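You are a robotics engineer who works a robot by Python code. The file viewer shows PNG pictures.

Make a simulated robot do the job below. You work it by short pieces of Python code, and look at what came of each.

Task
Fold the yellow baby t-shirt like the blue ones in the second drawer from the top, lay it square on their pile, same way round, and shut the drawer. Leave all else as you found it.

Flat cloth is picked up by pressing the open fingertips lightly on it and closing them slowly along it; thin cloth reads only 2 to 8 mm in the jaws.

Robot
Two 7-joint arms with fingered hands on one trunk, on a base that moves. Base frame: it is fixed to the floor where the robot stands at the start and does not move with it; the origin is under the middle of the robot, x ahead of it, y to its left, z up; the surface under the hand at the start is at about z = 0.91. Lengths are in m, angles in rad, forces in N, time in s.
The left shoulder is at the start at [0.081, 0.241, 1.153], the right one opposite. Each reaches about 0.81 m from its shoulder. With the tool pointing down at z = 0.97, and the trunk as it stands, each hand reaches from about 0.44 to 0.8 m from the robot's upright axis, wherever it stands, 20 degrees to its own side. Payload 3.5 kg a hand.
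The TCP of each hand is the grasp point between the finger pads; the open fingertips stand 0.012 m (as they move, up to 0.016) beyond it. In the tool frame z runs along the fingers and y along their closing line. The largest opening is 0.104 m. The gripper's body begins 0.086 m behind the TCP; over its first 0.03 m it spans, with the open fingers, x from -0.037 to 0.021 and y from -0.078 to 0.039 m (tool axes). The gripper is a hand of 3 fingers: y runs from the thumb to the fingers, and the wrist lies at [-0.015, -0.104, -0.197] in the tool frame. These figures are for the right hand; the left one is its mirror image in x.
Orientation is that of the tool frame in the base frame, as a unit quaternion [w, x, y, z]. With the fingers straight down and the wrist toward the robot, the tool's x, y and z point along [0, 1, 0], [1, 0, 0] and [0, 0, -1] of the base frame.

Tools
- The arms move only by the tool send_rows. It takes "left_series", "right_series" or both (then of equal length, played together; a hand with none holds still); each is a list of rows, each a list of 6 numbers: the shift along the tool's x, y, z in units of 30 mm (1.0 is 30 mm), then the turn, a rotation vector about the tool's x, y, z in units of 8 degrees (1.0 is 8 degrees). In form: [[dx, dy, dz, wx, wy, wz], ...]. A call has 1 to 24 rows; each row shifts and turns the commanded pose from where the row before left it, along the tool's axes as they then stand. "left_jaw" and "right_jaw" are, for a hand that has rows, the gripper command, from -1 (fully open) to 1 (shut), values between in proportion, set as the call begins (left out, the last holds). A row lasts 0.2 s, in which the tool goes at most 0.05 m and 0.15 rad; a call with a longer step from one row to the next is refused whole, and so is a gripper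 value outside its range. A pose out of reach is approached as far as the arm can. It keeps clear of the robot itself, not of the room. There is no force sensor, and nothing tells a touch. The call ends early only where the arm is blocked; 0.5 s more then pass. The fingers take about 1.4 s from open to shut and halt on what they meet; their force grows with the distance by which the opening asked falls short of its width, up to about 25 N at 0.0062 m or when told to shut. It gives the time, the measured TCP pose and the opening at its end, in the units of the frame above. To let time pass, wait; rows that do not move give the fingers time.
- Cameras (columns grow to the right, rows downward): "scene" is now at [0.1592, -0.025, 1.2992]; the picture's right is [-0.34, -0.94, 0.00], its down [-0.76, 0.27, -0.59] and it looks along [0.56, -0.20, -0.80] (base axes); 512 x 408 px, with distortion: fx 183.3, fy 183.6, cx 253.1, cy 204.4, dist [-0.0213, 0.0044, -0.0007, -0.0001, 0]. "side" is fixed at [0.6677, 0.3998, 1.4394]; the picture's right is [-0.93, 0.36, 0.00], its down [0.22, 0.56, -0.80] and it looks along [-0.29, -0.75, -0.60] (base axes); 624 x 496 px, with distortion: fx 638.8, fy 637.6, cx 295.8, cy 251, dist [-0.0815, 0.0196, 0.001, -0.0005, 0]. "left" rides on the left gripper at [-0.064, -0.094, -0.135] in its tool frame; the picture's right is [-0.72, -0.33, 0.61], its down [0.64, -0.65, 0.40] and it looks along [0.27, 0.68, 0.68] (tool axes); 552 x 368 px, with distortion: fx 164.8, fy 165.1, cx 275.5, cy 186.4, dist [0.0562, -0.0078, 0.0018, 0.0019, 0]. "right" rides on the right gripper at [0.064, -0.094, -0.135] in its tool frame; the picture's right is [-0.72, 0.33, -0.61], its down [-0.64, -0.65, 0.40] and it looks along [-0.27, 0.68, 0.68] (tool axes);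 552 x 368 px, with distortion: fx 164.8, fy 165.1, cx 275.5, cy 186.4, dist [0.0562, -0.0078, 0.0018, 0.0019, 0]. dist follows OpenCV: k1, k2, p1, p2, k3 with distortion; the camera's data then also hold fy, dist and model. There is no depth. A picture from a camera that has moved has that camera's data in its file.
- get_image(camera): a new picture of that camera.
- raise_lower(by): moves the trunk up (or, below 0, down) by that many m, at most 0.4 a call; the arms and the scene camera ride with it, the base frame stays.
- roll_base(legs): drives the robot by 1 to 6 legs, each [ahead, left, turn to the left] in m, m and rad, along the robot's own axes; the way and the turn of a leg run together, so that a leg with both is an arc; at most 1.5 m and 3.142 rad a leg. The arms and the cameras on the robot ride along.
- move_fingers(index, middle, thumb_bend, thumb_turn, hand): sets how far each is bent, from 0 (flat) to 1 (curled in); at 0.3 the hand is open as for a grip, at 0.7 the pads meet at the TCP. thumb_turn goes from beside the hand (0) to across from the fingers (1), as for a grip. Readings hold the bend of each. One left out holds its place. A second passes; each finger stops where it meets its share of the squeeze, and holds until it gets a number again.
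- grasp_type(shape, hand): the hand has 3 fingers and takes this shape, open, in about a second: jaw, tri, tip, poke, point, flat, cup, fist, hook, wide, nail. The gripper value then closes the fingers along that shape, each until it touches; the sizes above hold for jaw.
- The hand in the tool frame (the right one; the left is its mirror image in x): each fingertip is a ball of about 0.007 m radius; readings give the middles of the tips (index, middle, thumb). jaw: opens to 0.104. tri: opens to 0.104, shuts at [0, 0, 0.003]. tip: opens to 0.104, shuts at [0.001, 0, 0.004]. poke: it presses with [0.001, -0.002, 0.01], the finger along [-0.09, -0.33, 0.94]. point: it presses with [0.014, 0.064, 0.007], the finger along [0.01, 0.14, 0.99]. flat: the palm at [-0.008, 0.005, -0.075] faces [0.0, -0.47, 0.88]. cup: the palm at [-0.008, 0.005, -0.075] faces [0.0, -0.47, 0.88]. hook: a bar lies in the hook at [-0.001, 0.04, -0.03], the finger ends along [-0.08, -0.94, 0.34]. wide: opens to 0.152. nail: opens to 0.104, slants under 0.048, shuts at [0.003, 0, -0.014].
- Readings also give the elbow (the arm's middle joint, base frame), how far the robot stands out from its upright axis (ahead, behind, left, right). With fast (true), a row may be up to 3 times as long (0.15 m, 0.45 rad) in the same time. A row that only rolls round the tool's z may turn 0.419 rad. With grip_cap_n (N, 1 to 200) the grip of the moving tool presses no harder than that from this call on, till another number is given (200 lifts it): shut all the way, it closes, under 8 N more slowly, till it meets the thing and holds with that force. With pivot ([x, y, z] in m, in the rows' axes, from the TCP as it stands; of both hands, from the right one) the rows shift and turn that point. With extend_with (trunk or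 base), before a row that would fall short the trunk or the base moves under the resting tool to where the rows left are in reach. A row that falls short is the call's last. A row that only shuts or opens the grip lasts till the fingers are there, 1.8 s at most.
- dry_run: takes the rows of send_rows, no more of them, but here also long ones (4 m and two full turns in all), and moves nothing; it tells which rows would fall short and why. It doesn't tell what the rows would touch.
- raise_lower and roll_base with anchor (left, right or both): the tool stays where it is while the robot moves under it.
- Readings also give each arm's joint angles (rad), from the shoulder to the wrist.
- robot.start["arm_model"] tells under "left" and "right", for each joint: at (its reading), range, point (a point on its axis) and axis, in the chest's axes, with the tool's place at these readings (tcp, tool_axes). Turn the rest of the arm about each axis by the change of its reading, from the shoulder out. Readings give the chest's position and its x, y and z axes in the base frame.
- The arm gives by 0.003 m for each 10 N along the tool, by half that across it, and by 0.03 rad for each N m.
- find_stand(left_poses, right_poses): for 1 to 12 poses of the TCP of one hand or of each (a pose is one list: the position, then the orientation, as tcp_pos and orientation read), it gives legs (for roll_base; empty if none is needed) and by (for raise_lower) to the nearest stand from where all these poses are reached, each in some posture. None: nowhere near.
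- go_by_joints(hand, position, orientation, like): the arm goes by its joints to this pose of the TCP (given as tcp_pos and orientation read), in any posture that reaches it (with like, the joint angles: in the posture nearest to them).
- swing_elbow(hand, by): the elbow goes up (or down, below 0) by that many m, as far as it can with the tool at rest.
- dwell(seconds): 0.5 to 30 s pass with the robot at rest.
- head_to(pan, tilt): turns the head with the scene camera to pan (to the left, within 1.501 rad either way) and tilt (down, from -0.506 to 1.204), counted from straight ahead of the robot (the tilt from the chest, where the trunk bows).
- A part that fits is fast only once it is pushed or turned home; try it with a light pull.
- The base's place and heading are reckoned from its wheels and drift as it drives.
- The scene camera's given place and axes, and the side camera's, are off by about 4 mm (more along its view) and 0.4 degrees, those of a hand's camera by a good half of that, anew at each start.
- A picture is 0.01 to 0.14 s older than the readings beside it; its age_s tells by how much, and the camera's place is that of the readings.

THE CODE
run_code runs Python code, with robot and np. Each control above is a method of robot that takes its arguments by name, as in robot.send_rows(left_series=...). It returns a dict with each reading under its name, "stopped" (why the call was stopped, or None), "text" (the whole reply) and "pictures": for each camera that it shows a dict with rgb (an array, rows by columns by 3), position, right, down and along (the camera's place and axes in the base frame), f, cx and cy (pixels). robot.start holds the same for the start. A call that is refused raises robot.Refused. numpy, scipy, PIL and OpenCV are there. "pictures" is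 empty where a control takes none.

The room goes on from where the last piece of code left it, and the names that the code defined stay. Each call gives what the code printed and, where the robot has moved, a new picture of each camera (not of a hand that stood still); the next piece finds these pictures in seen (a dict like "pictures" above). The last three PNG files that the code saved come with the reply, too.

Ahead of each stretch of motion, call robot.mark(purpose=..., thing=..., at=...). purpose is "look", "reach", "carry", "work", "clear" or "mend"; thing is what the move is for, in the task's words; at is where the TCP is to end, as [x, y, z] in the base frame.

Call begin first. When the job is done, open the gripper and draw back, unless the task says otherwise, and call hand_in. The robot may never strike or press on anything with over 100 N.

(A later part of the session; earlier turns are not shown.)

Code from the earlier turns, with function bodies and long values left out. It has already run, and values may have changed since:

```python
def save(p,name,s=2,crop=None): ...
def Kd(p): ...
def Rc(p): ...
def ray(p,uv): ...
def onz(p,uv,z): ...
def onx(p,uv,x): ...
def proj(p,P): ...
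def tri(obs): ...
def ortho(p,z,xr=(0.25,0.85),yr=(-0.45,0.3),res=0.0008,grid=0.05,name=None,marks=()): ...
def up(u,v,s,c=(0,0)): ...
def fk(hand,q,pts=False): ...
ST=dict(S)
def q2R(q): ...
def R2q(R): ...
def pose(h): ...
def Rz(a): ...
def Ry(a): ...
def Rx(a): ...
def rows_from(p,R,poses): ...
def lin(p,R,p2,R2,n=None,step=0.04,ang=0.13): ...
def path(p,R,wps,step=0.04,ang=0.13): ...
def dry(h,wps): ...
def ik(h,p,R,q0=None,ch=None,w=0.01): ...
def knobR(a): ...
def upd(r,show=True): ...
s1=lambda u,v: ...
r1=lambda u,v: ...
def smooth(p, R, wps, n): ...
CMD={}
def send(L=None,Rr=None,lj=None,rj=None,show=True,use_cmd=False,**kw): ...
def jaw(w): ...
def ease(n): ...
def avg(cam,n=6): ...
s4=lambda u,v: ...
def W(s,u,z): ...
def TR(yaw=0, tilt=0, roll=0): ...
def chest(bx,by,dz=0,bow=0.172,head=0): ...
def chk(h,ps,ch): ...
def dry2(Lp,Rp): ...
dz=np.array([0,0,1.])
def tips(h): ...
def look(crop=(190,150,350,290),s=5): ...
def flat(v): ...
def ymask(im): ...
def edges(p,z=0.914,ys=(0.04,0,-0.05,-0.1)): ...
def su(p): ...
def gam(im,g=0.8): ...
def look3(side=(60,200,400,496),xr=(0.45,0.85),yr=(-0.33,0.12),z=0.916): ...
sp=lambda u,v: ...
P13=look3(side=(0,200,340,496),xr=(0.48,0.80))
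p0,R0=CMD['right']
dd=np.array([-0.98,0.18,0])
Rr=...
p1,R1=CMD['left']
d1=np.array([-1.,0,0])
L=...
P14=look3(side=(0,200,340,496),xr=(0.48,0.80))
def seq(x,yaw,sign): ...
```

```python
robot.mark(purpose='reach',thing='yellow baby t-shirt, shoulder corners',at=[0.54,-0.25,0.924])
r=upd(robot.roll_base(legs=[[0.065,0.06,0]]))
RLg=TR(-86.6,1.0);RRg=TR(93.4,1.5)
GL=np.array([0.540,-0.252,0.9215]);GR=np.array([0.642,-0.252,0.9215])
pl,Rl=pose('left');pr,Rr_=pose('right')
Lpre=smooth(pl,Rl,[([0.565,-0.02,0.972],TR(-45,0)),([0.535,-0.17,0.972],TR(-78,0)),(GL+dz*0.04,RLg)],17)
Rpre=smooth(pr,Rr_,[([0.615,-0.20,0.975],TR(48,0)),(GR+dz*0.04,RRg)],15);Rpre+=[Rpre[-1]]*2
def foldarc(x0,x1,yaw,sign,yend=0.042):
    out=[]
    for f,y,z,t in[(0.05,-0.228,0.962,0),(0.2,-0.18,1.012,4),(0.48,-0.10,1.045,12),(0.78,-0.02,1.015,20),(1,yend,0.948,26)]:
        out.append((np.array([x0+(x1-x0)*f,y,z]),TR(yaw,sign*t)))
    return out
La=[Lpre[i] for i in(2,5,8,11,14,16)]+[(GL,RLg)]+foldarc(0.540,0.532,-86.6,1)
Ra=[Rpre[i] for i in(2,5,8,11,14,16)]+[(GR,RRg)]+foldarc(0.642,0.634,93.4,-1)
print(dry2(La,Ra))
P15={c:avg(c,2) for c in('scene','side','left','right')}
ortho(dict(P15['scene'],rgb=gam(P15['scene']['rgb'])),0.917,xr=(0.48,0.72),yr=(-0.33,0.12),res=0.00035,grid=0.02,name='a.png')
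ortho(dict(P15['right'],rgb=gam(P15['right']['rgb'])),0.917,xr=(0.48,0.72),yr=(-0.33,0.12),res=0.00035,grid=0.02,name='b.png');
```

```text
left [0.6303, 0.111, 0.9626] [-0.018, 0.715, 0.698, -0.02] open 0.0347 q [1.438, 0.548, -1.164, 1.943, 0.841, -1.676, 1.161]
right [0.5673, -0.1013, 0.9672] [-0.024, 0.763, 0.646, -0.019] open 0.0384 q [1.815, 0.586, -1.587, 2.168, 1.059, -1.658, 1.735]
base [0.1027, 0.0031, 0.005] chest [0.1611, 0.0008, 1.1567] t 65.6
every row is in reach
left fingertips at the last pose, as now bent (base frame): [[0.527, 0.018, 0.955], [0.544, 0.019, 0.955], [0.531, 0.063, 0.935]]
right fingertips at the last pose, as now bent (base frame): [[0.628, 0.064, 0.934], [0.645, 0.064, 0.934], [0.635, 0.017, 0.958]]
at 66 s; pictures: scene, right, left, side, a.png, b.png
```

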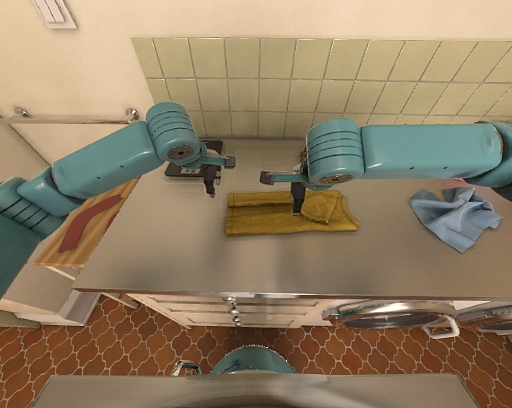

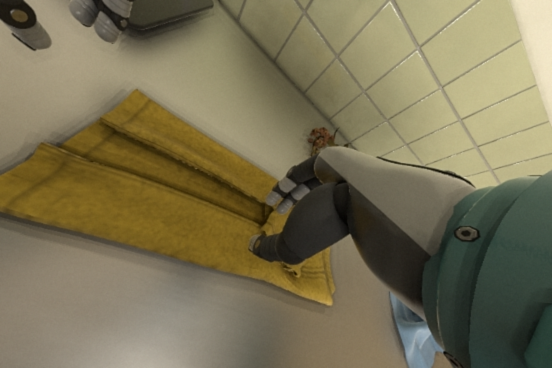

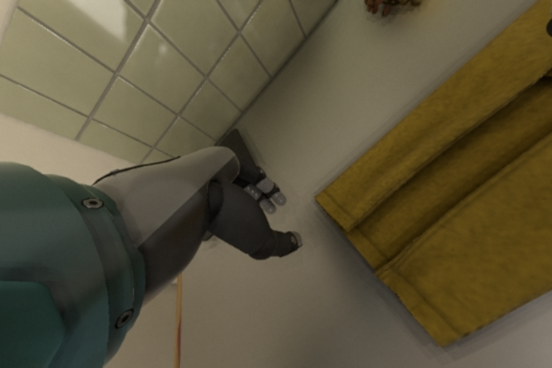

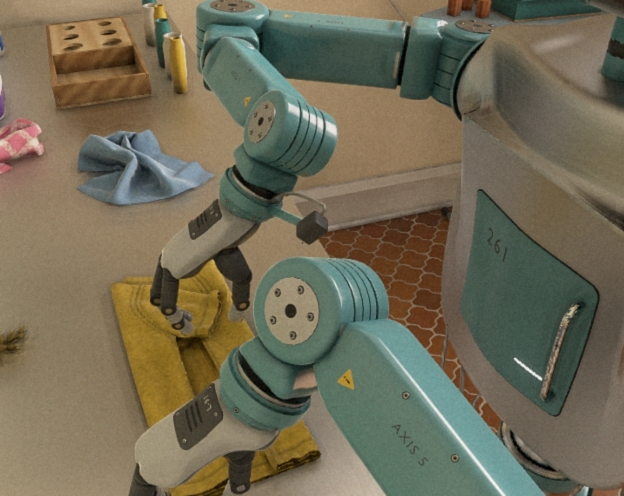

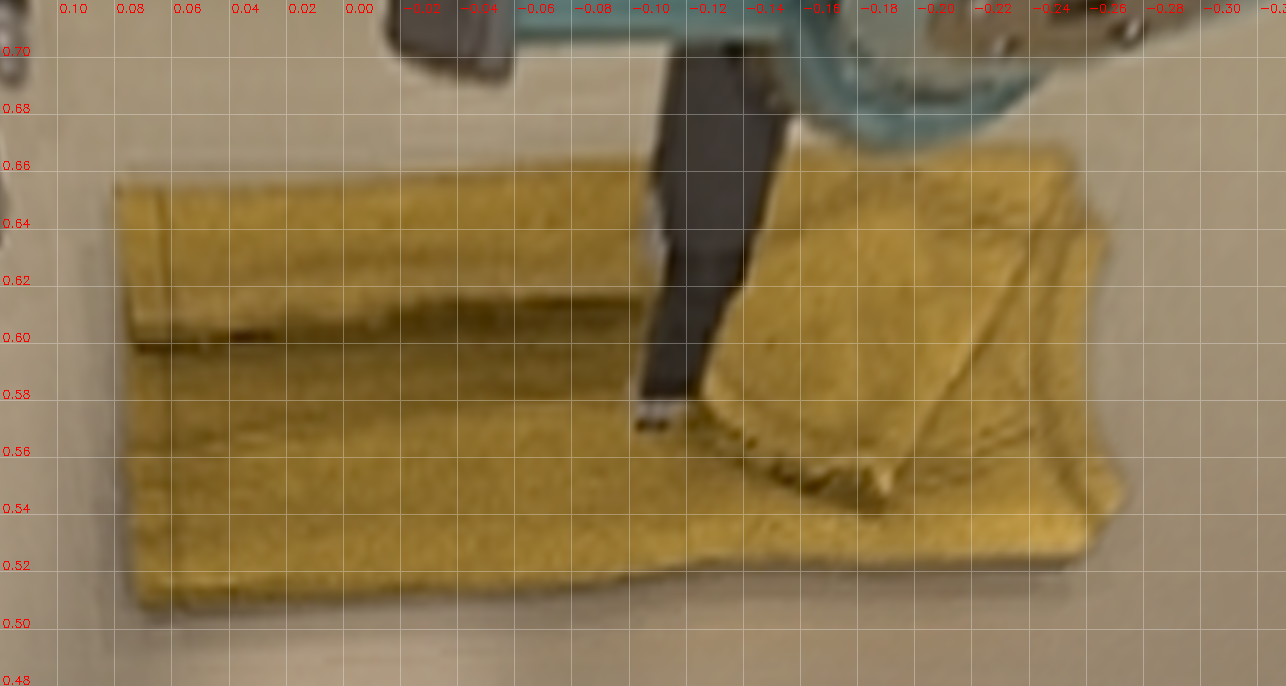

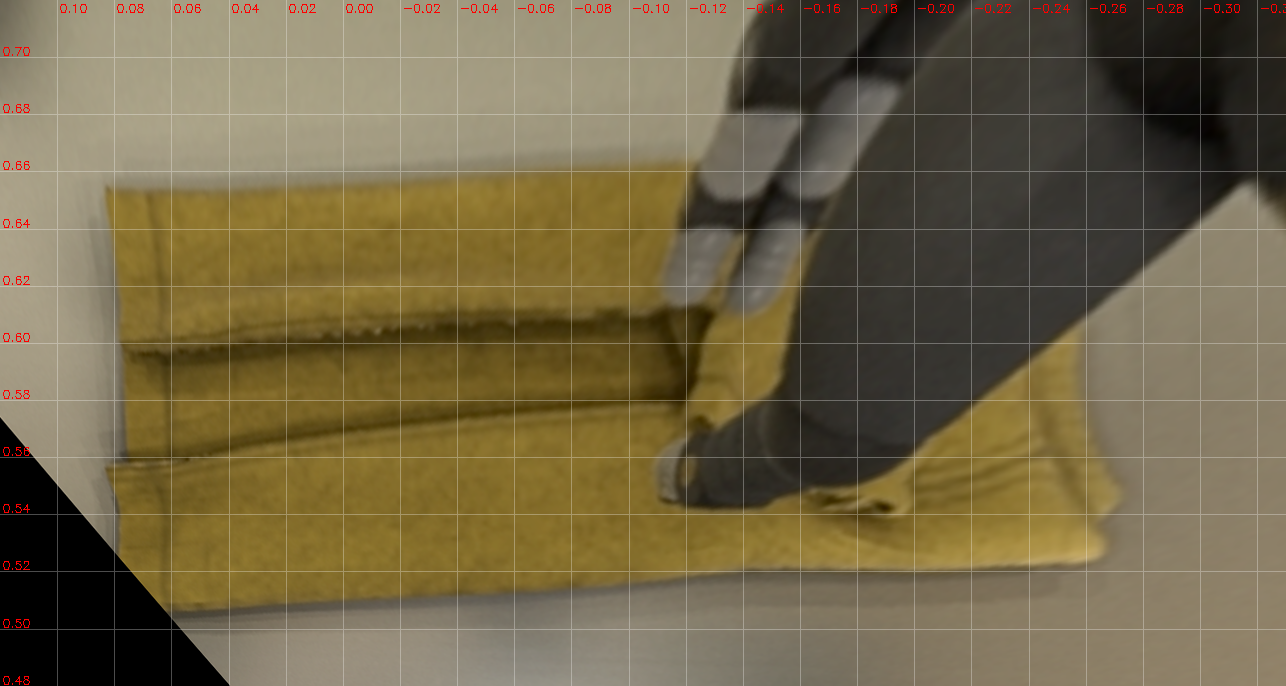

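```python
r=send(L=Lpre,Rr=Rpre,lj=jaw(0.040),rj=jaw(0.040))
P16=look3(side=(60,150,340,400),xr=(0.48,0.72),yr=(-0.34,-0.08))
kw=dict(xr=(0.49,0.70),yr=(-0.33,-0.13),res=0.00025,grid=0.01)
ortho(dict(P16['left'],rgb=gam(P16['left']['rgb'],0.7)),0.916,name='b.png',**kw);ortho(dict(P16['right'],rgb=gam(P16['right']['rgb'],0.7)),0.916,name='c.png',**kw);
print(ST['left_fingertips'],ST['right_fingertips'])
```

```text
left [ 0.5403 -0.2518  0.9607] err [ 0.0003  0.0002 -0.0008] ang 0.002 open 0.0398 q [1.679, -0.332, -1.461, 1.007, 1.606, -1.004, -0.253] elb [0.456, 0.119, 1.138]
right [ 0.642  -0.2517  0.9618] err [-0.      0.0003  0.0003] ang 0.004 open 0.0401 q [1.651, 0.885, -1.41, 1.325, 2.115, -1.381, -1.201] elb [0.397, -0.453, 1.138]
t 69.5 chest [0.1615, 0.0009, 1.156]
[[-0.0057, 0.0276, 0.0038], [0.0115, 0.0263, 0.0045], [-0.0007, -0.0276, 0.0029]] [[0.0063, 0.0263, 0.0035], [-0.0109, 0.0267, 0.0037], [0.0, -0.028, 0.0036]]
at 70 s; pictures: scene, right, left, side, a.png, b.png, c.png
```

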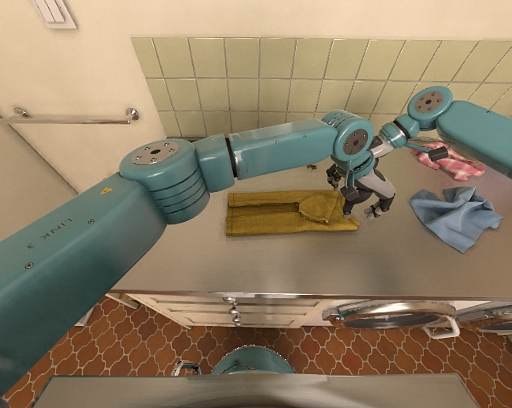

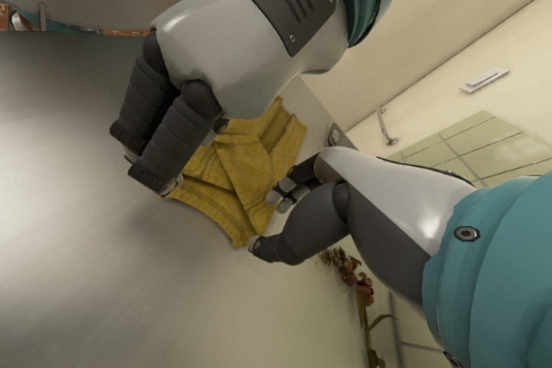

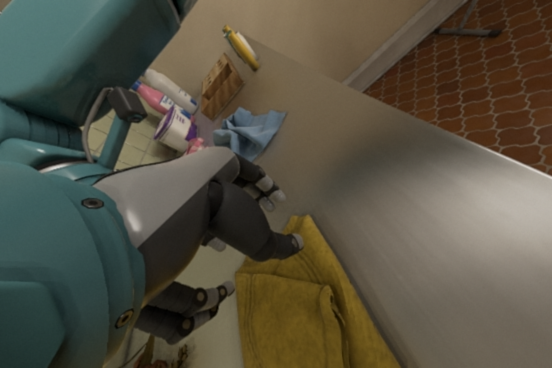

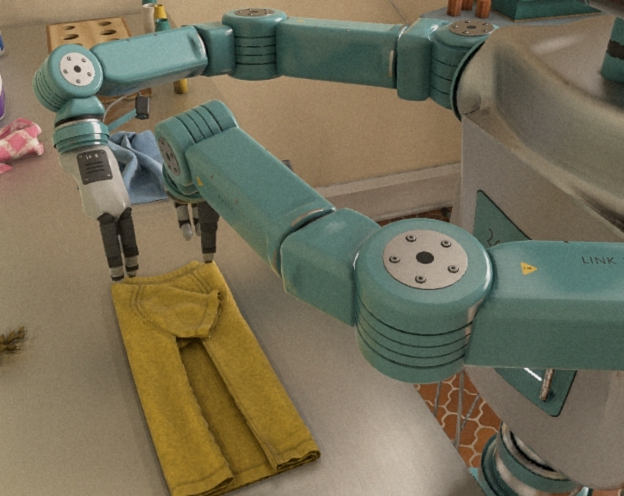

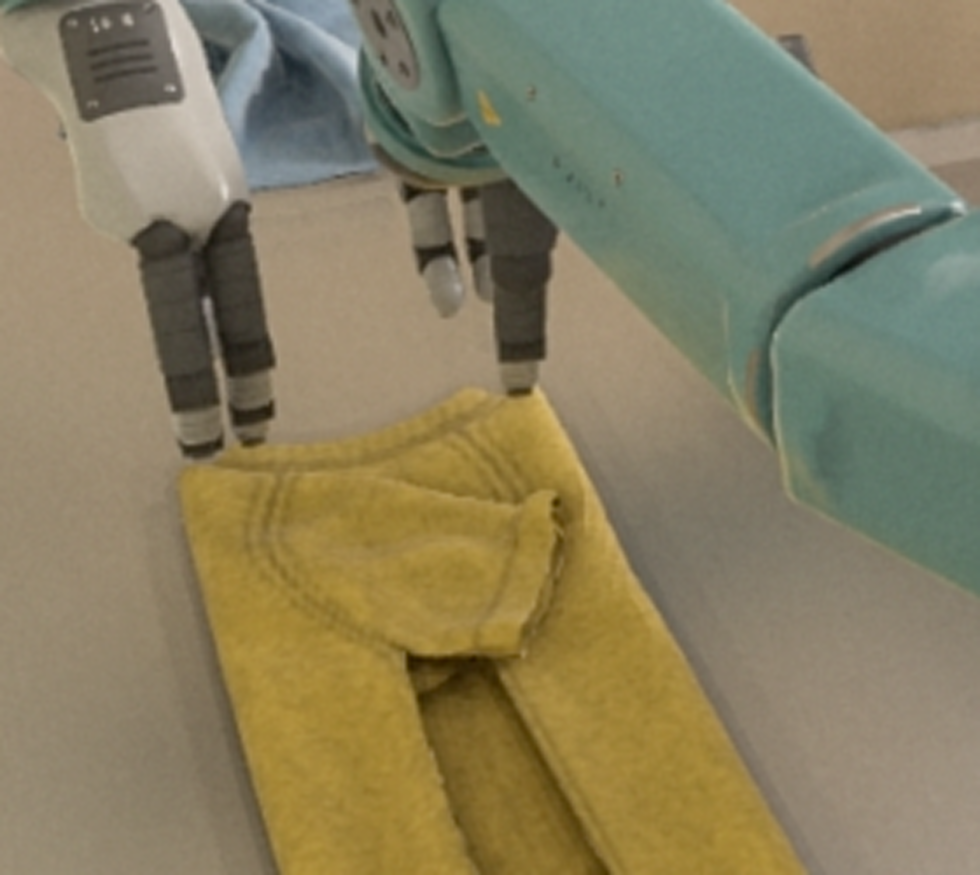

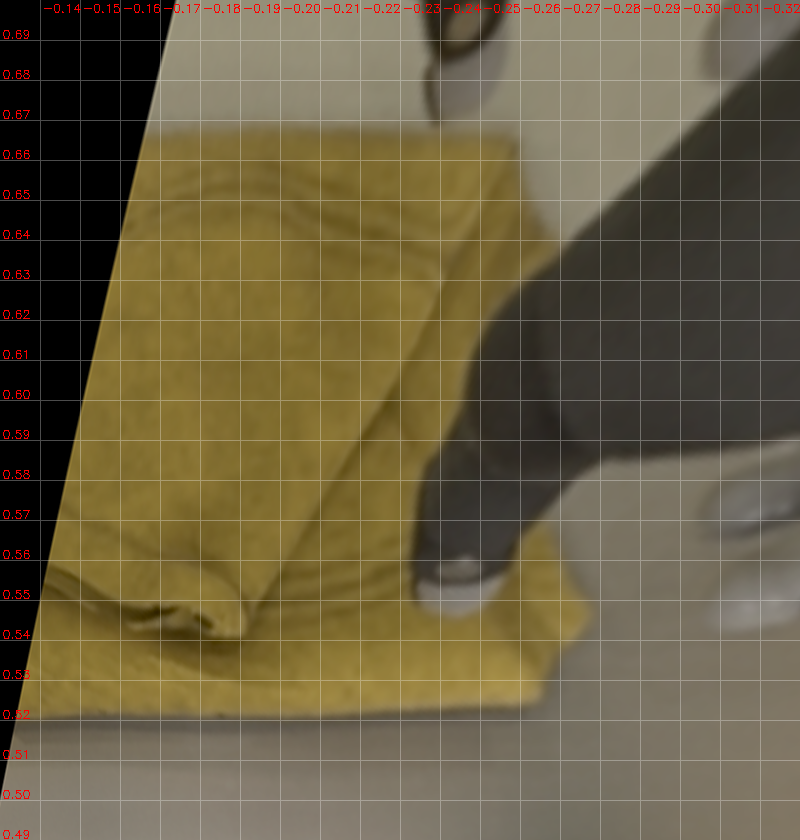

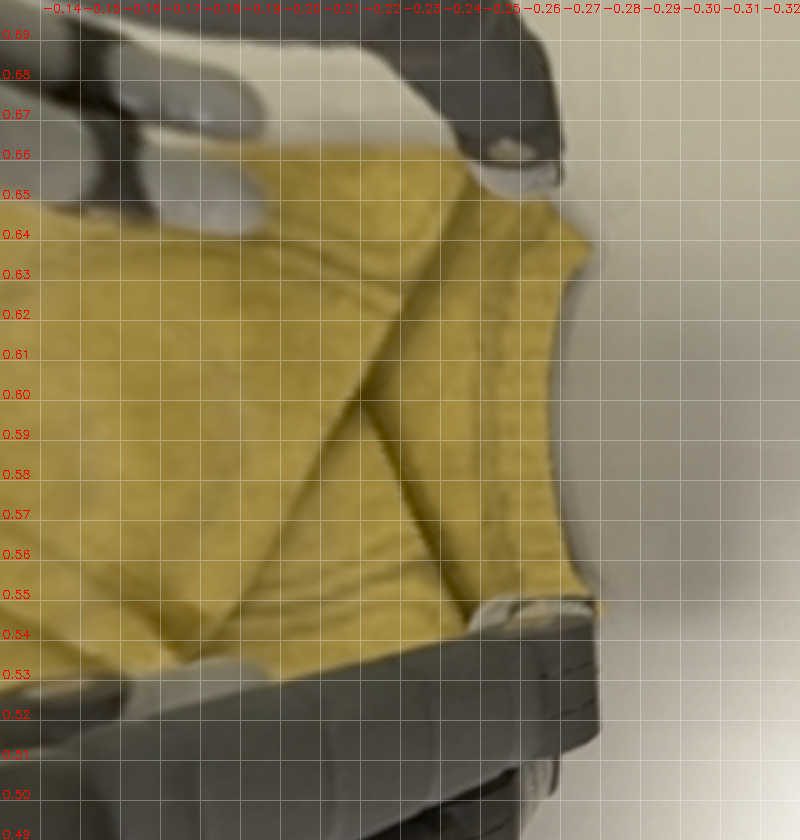

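```python
RLg=TR(-86.6,-0.5);RRg=TR(93.4,2.0)
GL=np.array([0.538,-0.249,0.9215]);GR=np.array([0.644,-0.2445,0.9215])
pl,Rl=pose('left');pr,Rr_=pose('right')
r=send(L=path(pl,Rl,[(GL+dz*0.016,RLg,2),(GL,RLg,3)]),Rr=path(pr,Rr_,[(GR+dz*0.016,RRg,2),(GR,RRg,3)]),lj=jaw(0.043),rj=jaw(0.044))
print(tips('left'),tips('right'),sep='\n');look()
save(gam(avg('side',3)['rgb']),'b.png',7,(90,220,260,360))
```

```text
left [ 0.5374 -0.2491  0.9244] err [-0.0006 -0.0001  0.0029] ang 0.004 open 0.0432 q [1.613, -0.333, -1.503, 1.004, 1.56, -0.972, -0.257] elb [0.454, 0.118, 1.119]
right [ 0.6435 -0.2442  0.9236] err [-0.0005  0.0003  0.0021] ang 0.005 open 0.0433 q [1.567, 0.864, -1.407, 1.307, 2.098, -1.319, -1.253] elb [0.399, -0.449, 1.12]
t 70.9 chest [0.1606, 0.001, 1.1562]
[[ 0.533  -0.2783  0.9198]
 [ 0.5494 -0.2767  0.9203]
 [ 0.5364 -0.2203  0.9217]]
[[ 0.6368 -0.2153  0.9208]
 [ 0.6531 -0.2142  0.9205]
 [ 0.6443 -0.2744  0.92  ]]
at 71 s; pictures: scene, right, left, side, a.png, b.png
```

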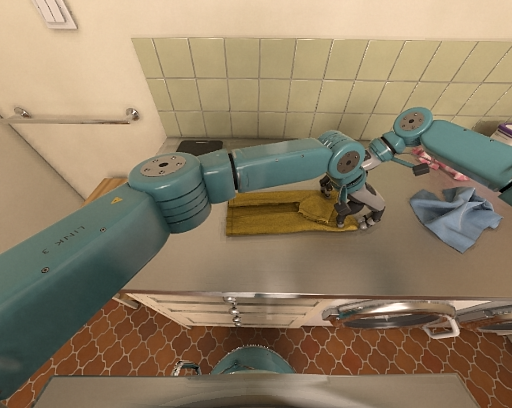

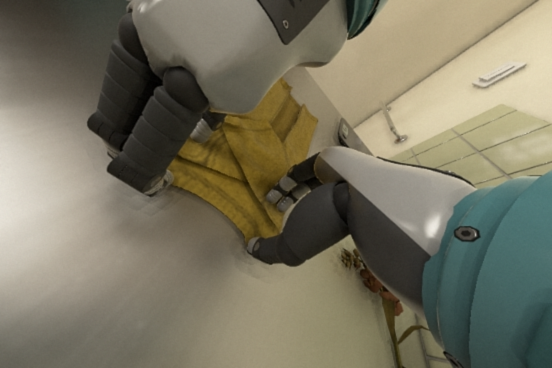

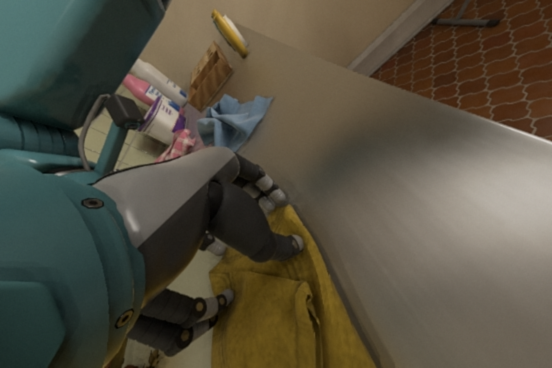

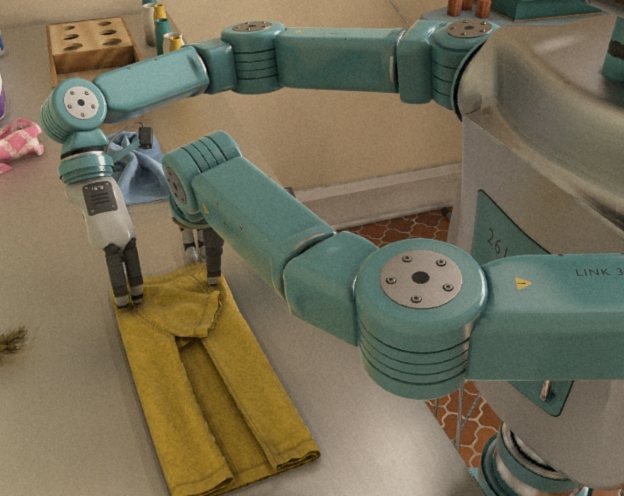

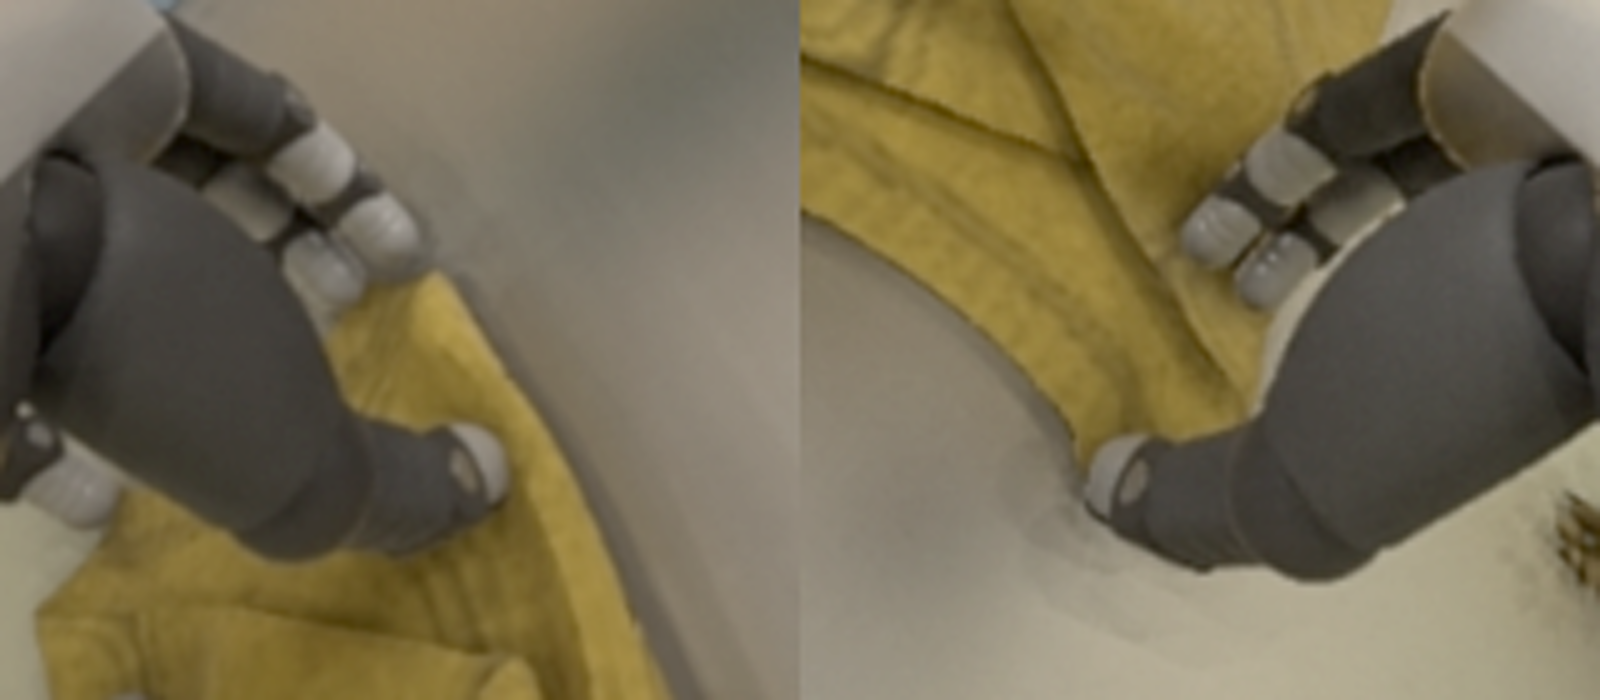

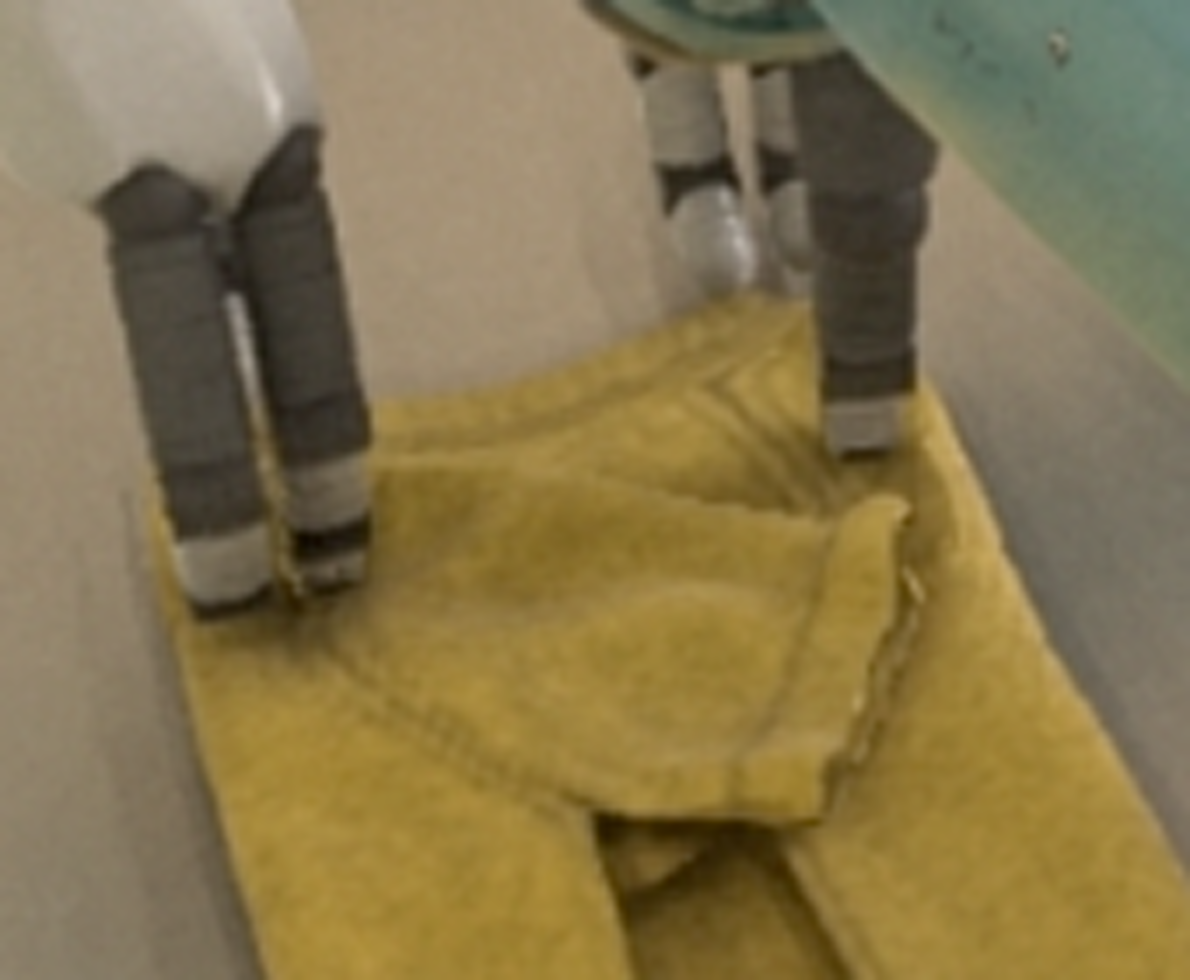

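```python
robot.mark(purpose='work',thing='yellow baby t-shirt, collar half',at=[0.532,0.042,0.948])
sh=np.array([0,0.016,0.0006])
L=lin(*CMD['left'],CMD['left'][0]+sh,RLg,4);Rr=lin(*CMD['right'],CMD['right'][0]+sh,RRg,4)
r=send(L=L+[L[-1]]*3,Rr=Rr+[Rr[-1]]*3,lj=1,rj=1,use_cmd=True,grip_cap_n=7.5)
r=send(L=[CMD['left']]*2,Rr=[CMD['right']]*2,lj=1,rj=1,use_cmd=True,grip_cap_n=25,show=False)
print(ST['left_fingertips'],ST['right_fingertips'],ST['left_opening'],ST['right_opening'])
L=smooth(*CMD['left'],[([0.538,-0.226,0.950],TR(-86.6,0)),([0.537,-0.205,0.985],TR(-86.6,3))],7)
Rr=smooth(*CMD['right'],[([0.644,-0.222,0.950],TR(93.4,0)),([0.643,-0.201,0.985],TR(93.4,-3))],7)
r=send(L=L,Rr=Rr,use_cmd=True);look()
save(gam(avg('side',3)['rgb']),'b.png',5,(70,180,300,400))
save(gam(avg('scene',3)['rgb']),'c.png',7,(215,150,395,250))
```

```text
left [ 0.5373 -0.2331  0.9254] err [-0.0007 -0.0001  0.0033] ang 0.004 open 0.0 q [1.613, -0.269, -1.504, 1.1, 1.545, -0.974, -0.22] elb [0.461, 0.136, 1.118]
right [ 0.6431 -0.2277  0.9251] err [-0.0009  0.0008  0.003 ] ang 0.008 open 0.0 q [1.567, 0.845, -1.403, 1.333, 2.084, -1.297, -1.213] elb [0.403, -0.445, 1.119]
t 72.7 chest [0.1605, 0.0013, 1.1561]
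[[-0.0062, 0.003, 0.0041], [0.0088, 0.0032, 0.0041], [-0.0004, -0.0118, 0.0031]] [[0.0064, 0.004, 0.0039], [-0.0119, 0.0042, 0.003], [0.0011, -0.0088, 0.0027]] 0.0 0.0
left [ 0.537  -0.2048  0.9858] err [0.     0.0002 0.0008] ang 0.007 open 0.0 q [1.747, -0.119, -1.496, 1.306, 1.642, -0.953, -0.141] elb [0.475, 0.18, 1.158]
right [ 0.6429 -0.2011  0.9849] err [-0.0001 -0.0001 -0.0001] ang 0.001 open 0.0 q [1.726, 0.778, -1.435, 1.384, 2.037, -1.368, -1.018] elb [0.418, -0.429, 1.1549]
t 75.5 chest [0.1609, 0.0009, 1.1575]
at 76 s; pictures: scene, right, left, side, a.png, b.png, c.png
```

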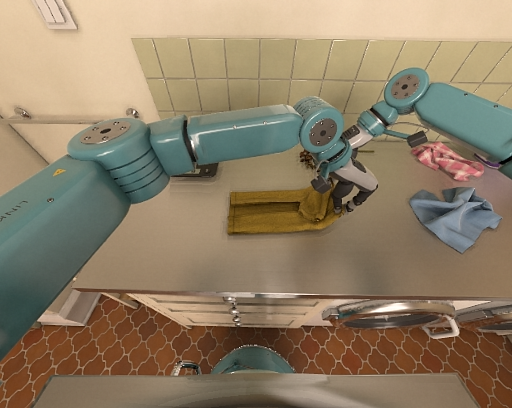

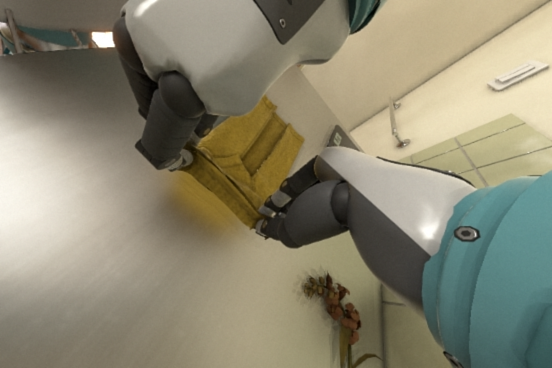

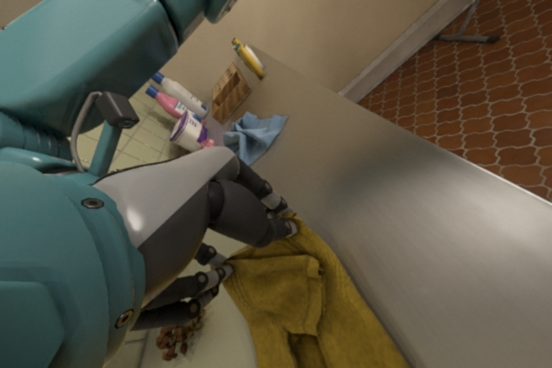

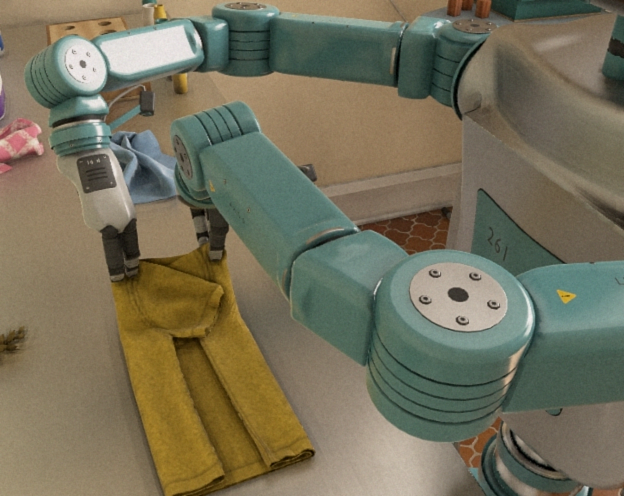

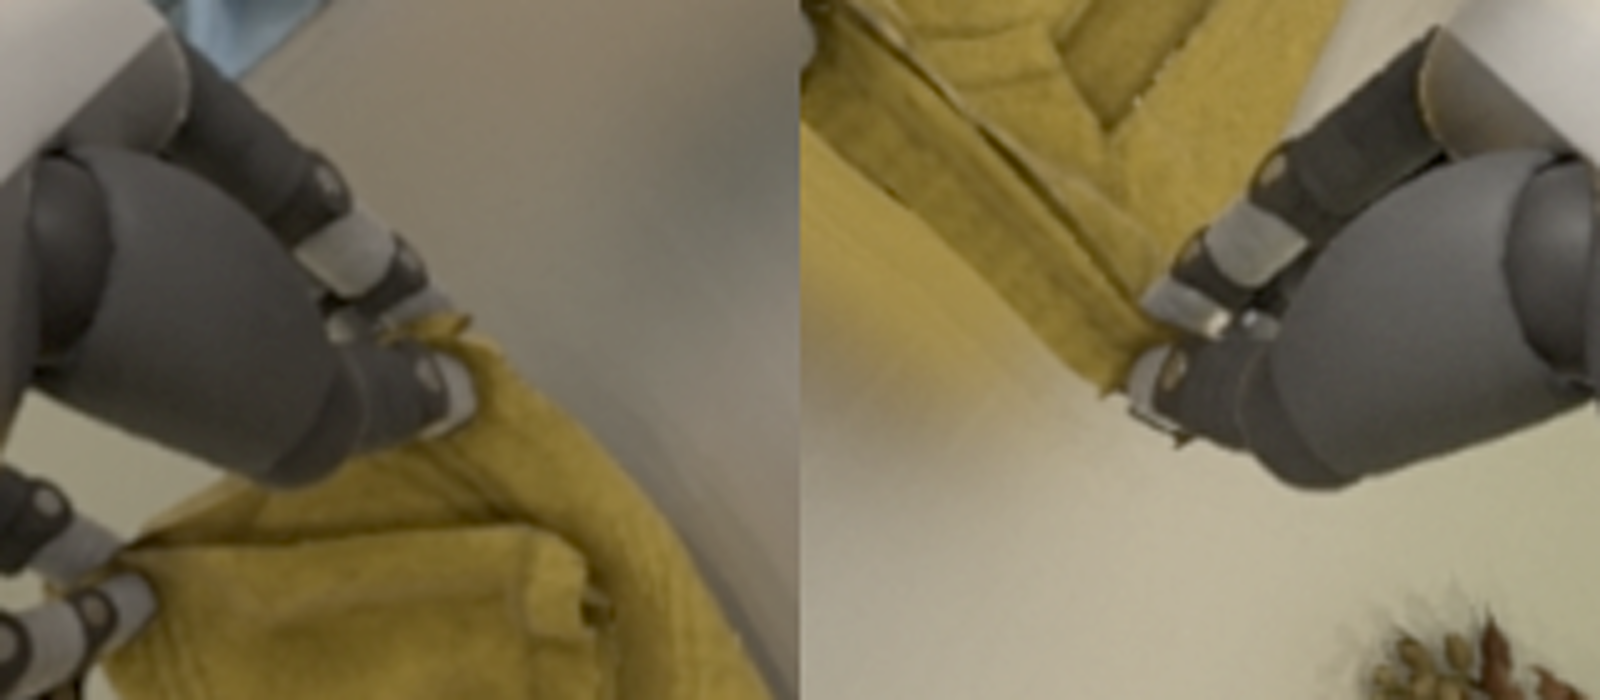

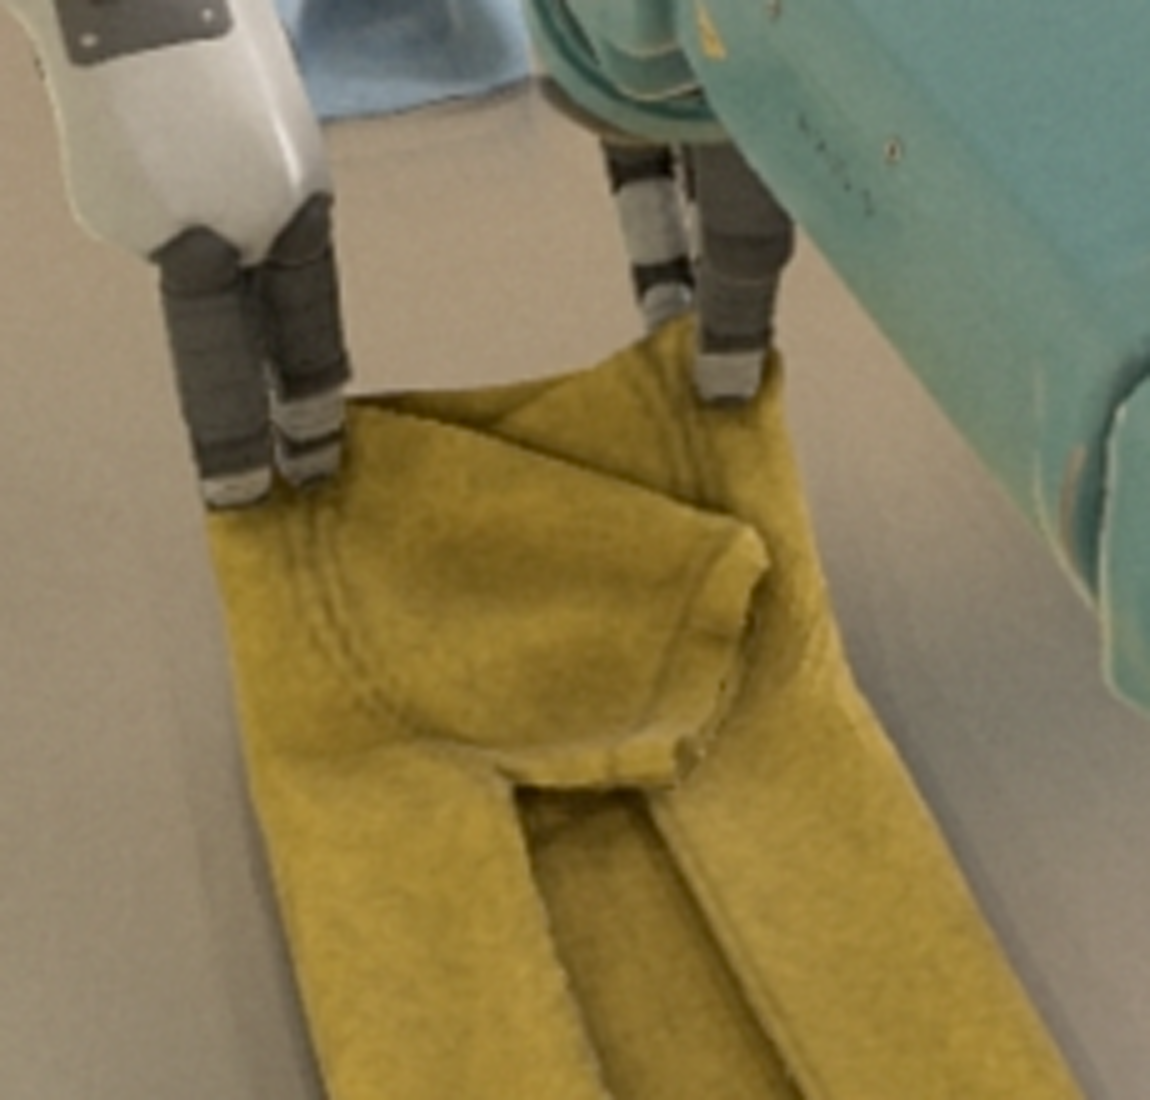

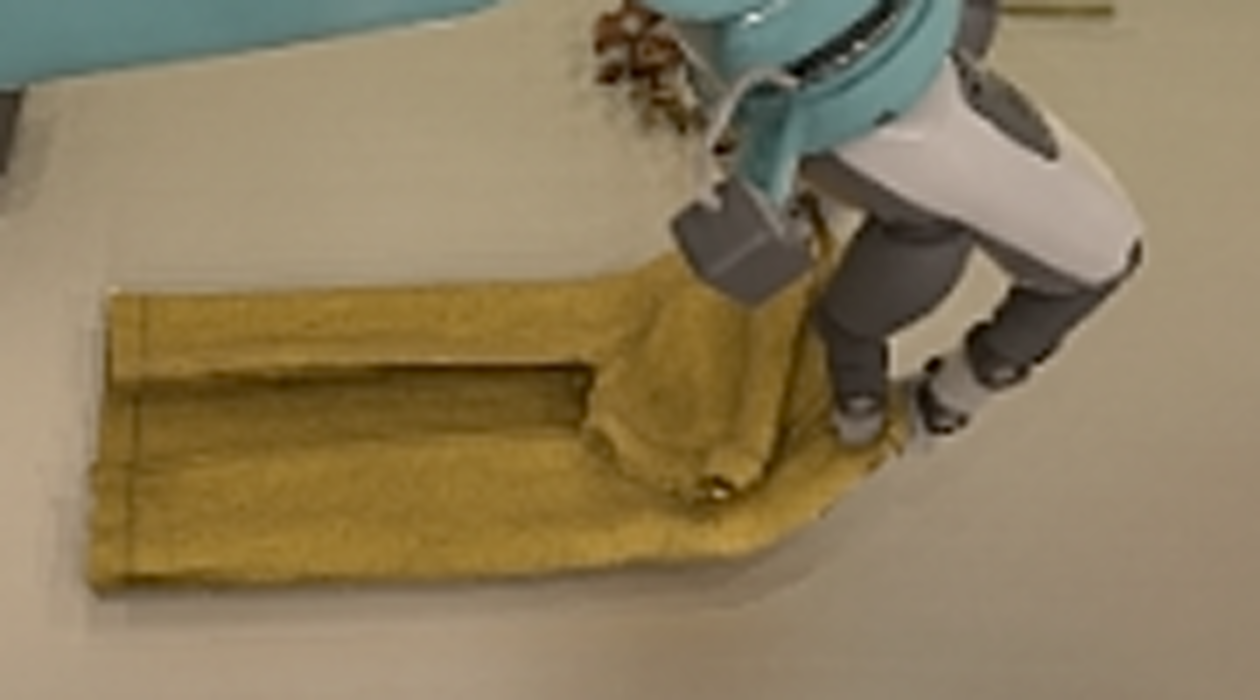

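```python
def arc(x0,x1,yaw,sign,dy):
    return [(np.array([x0+(x1-x0)*f,y+dy*(1-2*f),z]),TR(yaw,sign*t)) for f,y,z,t in[(0.25,-0.165,1.022,6),(0.5,-0.098,1.045,12),(0.8,-0.02,1.012,20),(1,0.028,0.958,26)]]
L=smooth(*CMD['left'],arc(0.538,0.530,-86.6,1,0),16)
Rr=smooth(*CMD['right'],arc(0.644,0.636,93.4,-1,0.0),16)
Rr=[(p+np.array([0,0.004,0]),R) for p,R in Rr]
print(dry2(L,Rr)[:100])
r=send(L=L,Rr=Rr,use_cmd=True)
P17={c:avg(c,3) for c in('scene','side','left','right')}
save(gam(P17['scene']['rgb']),'a.png',9,(200,170,330,260))
save(np.vstack([gam(P17['left']['rgb'][60:340,130:420],0.6),gam(P17['right']['rgb'][60:340,130:420],0.6)]),'b.png',2.8)
ortho(dict(P17['scene'],rgb=gam(P17['scene']['rgb'])),0.92,xr=(0.48,0.72),yr=(-0.2,0.14),res=0.00035,grid=0.02,name='c.png');
```

```text
every row is in reach
left fingertips at the last pose, as now bent (base frame): [[0.524, 0.023, 0.
left [0.5296 0.0288 0.9583] err [-0.0004  0.0008  0.0003] ang 0.008 open 0.0 q [1.319, 0.817, -1.262, 1.986, 1.906, -0.716, -0.688] elb [0.388, 0.444, 1.068]
right [0.6356 0.0313 0.9575] err [-0.0004 -0.0007 -0.0005] ang 0.005 open 0.0 q [1.85, -0.03, -1.667, 0.995, 1.82, -1.382, -0.59] elb [0.481, -0.2, 1.183]
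t 79.1 chest [0.1612, 0.0008, 1.1566]
at 79 s; pictures: scene, right, left, side, a.png, b.png, c.png
```

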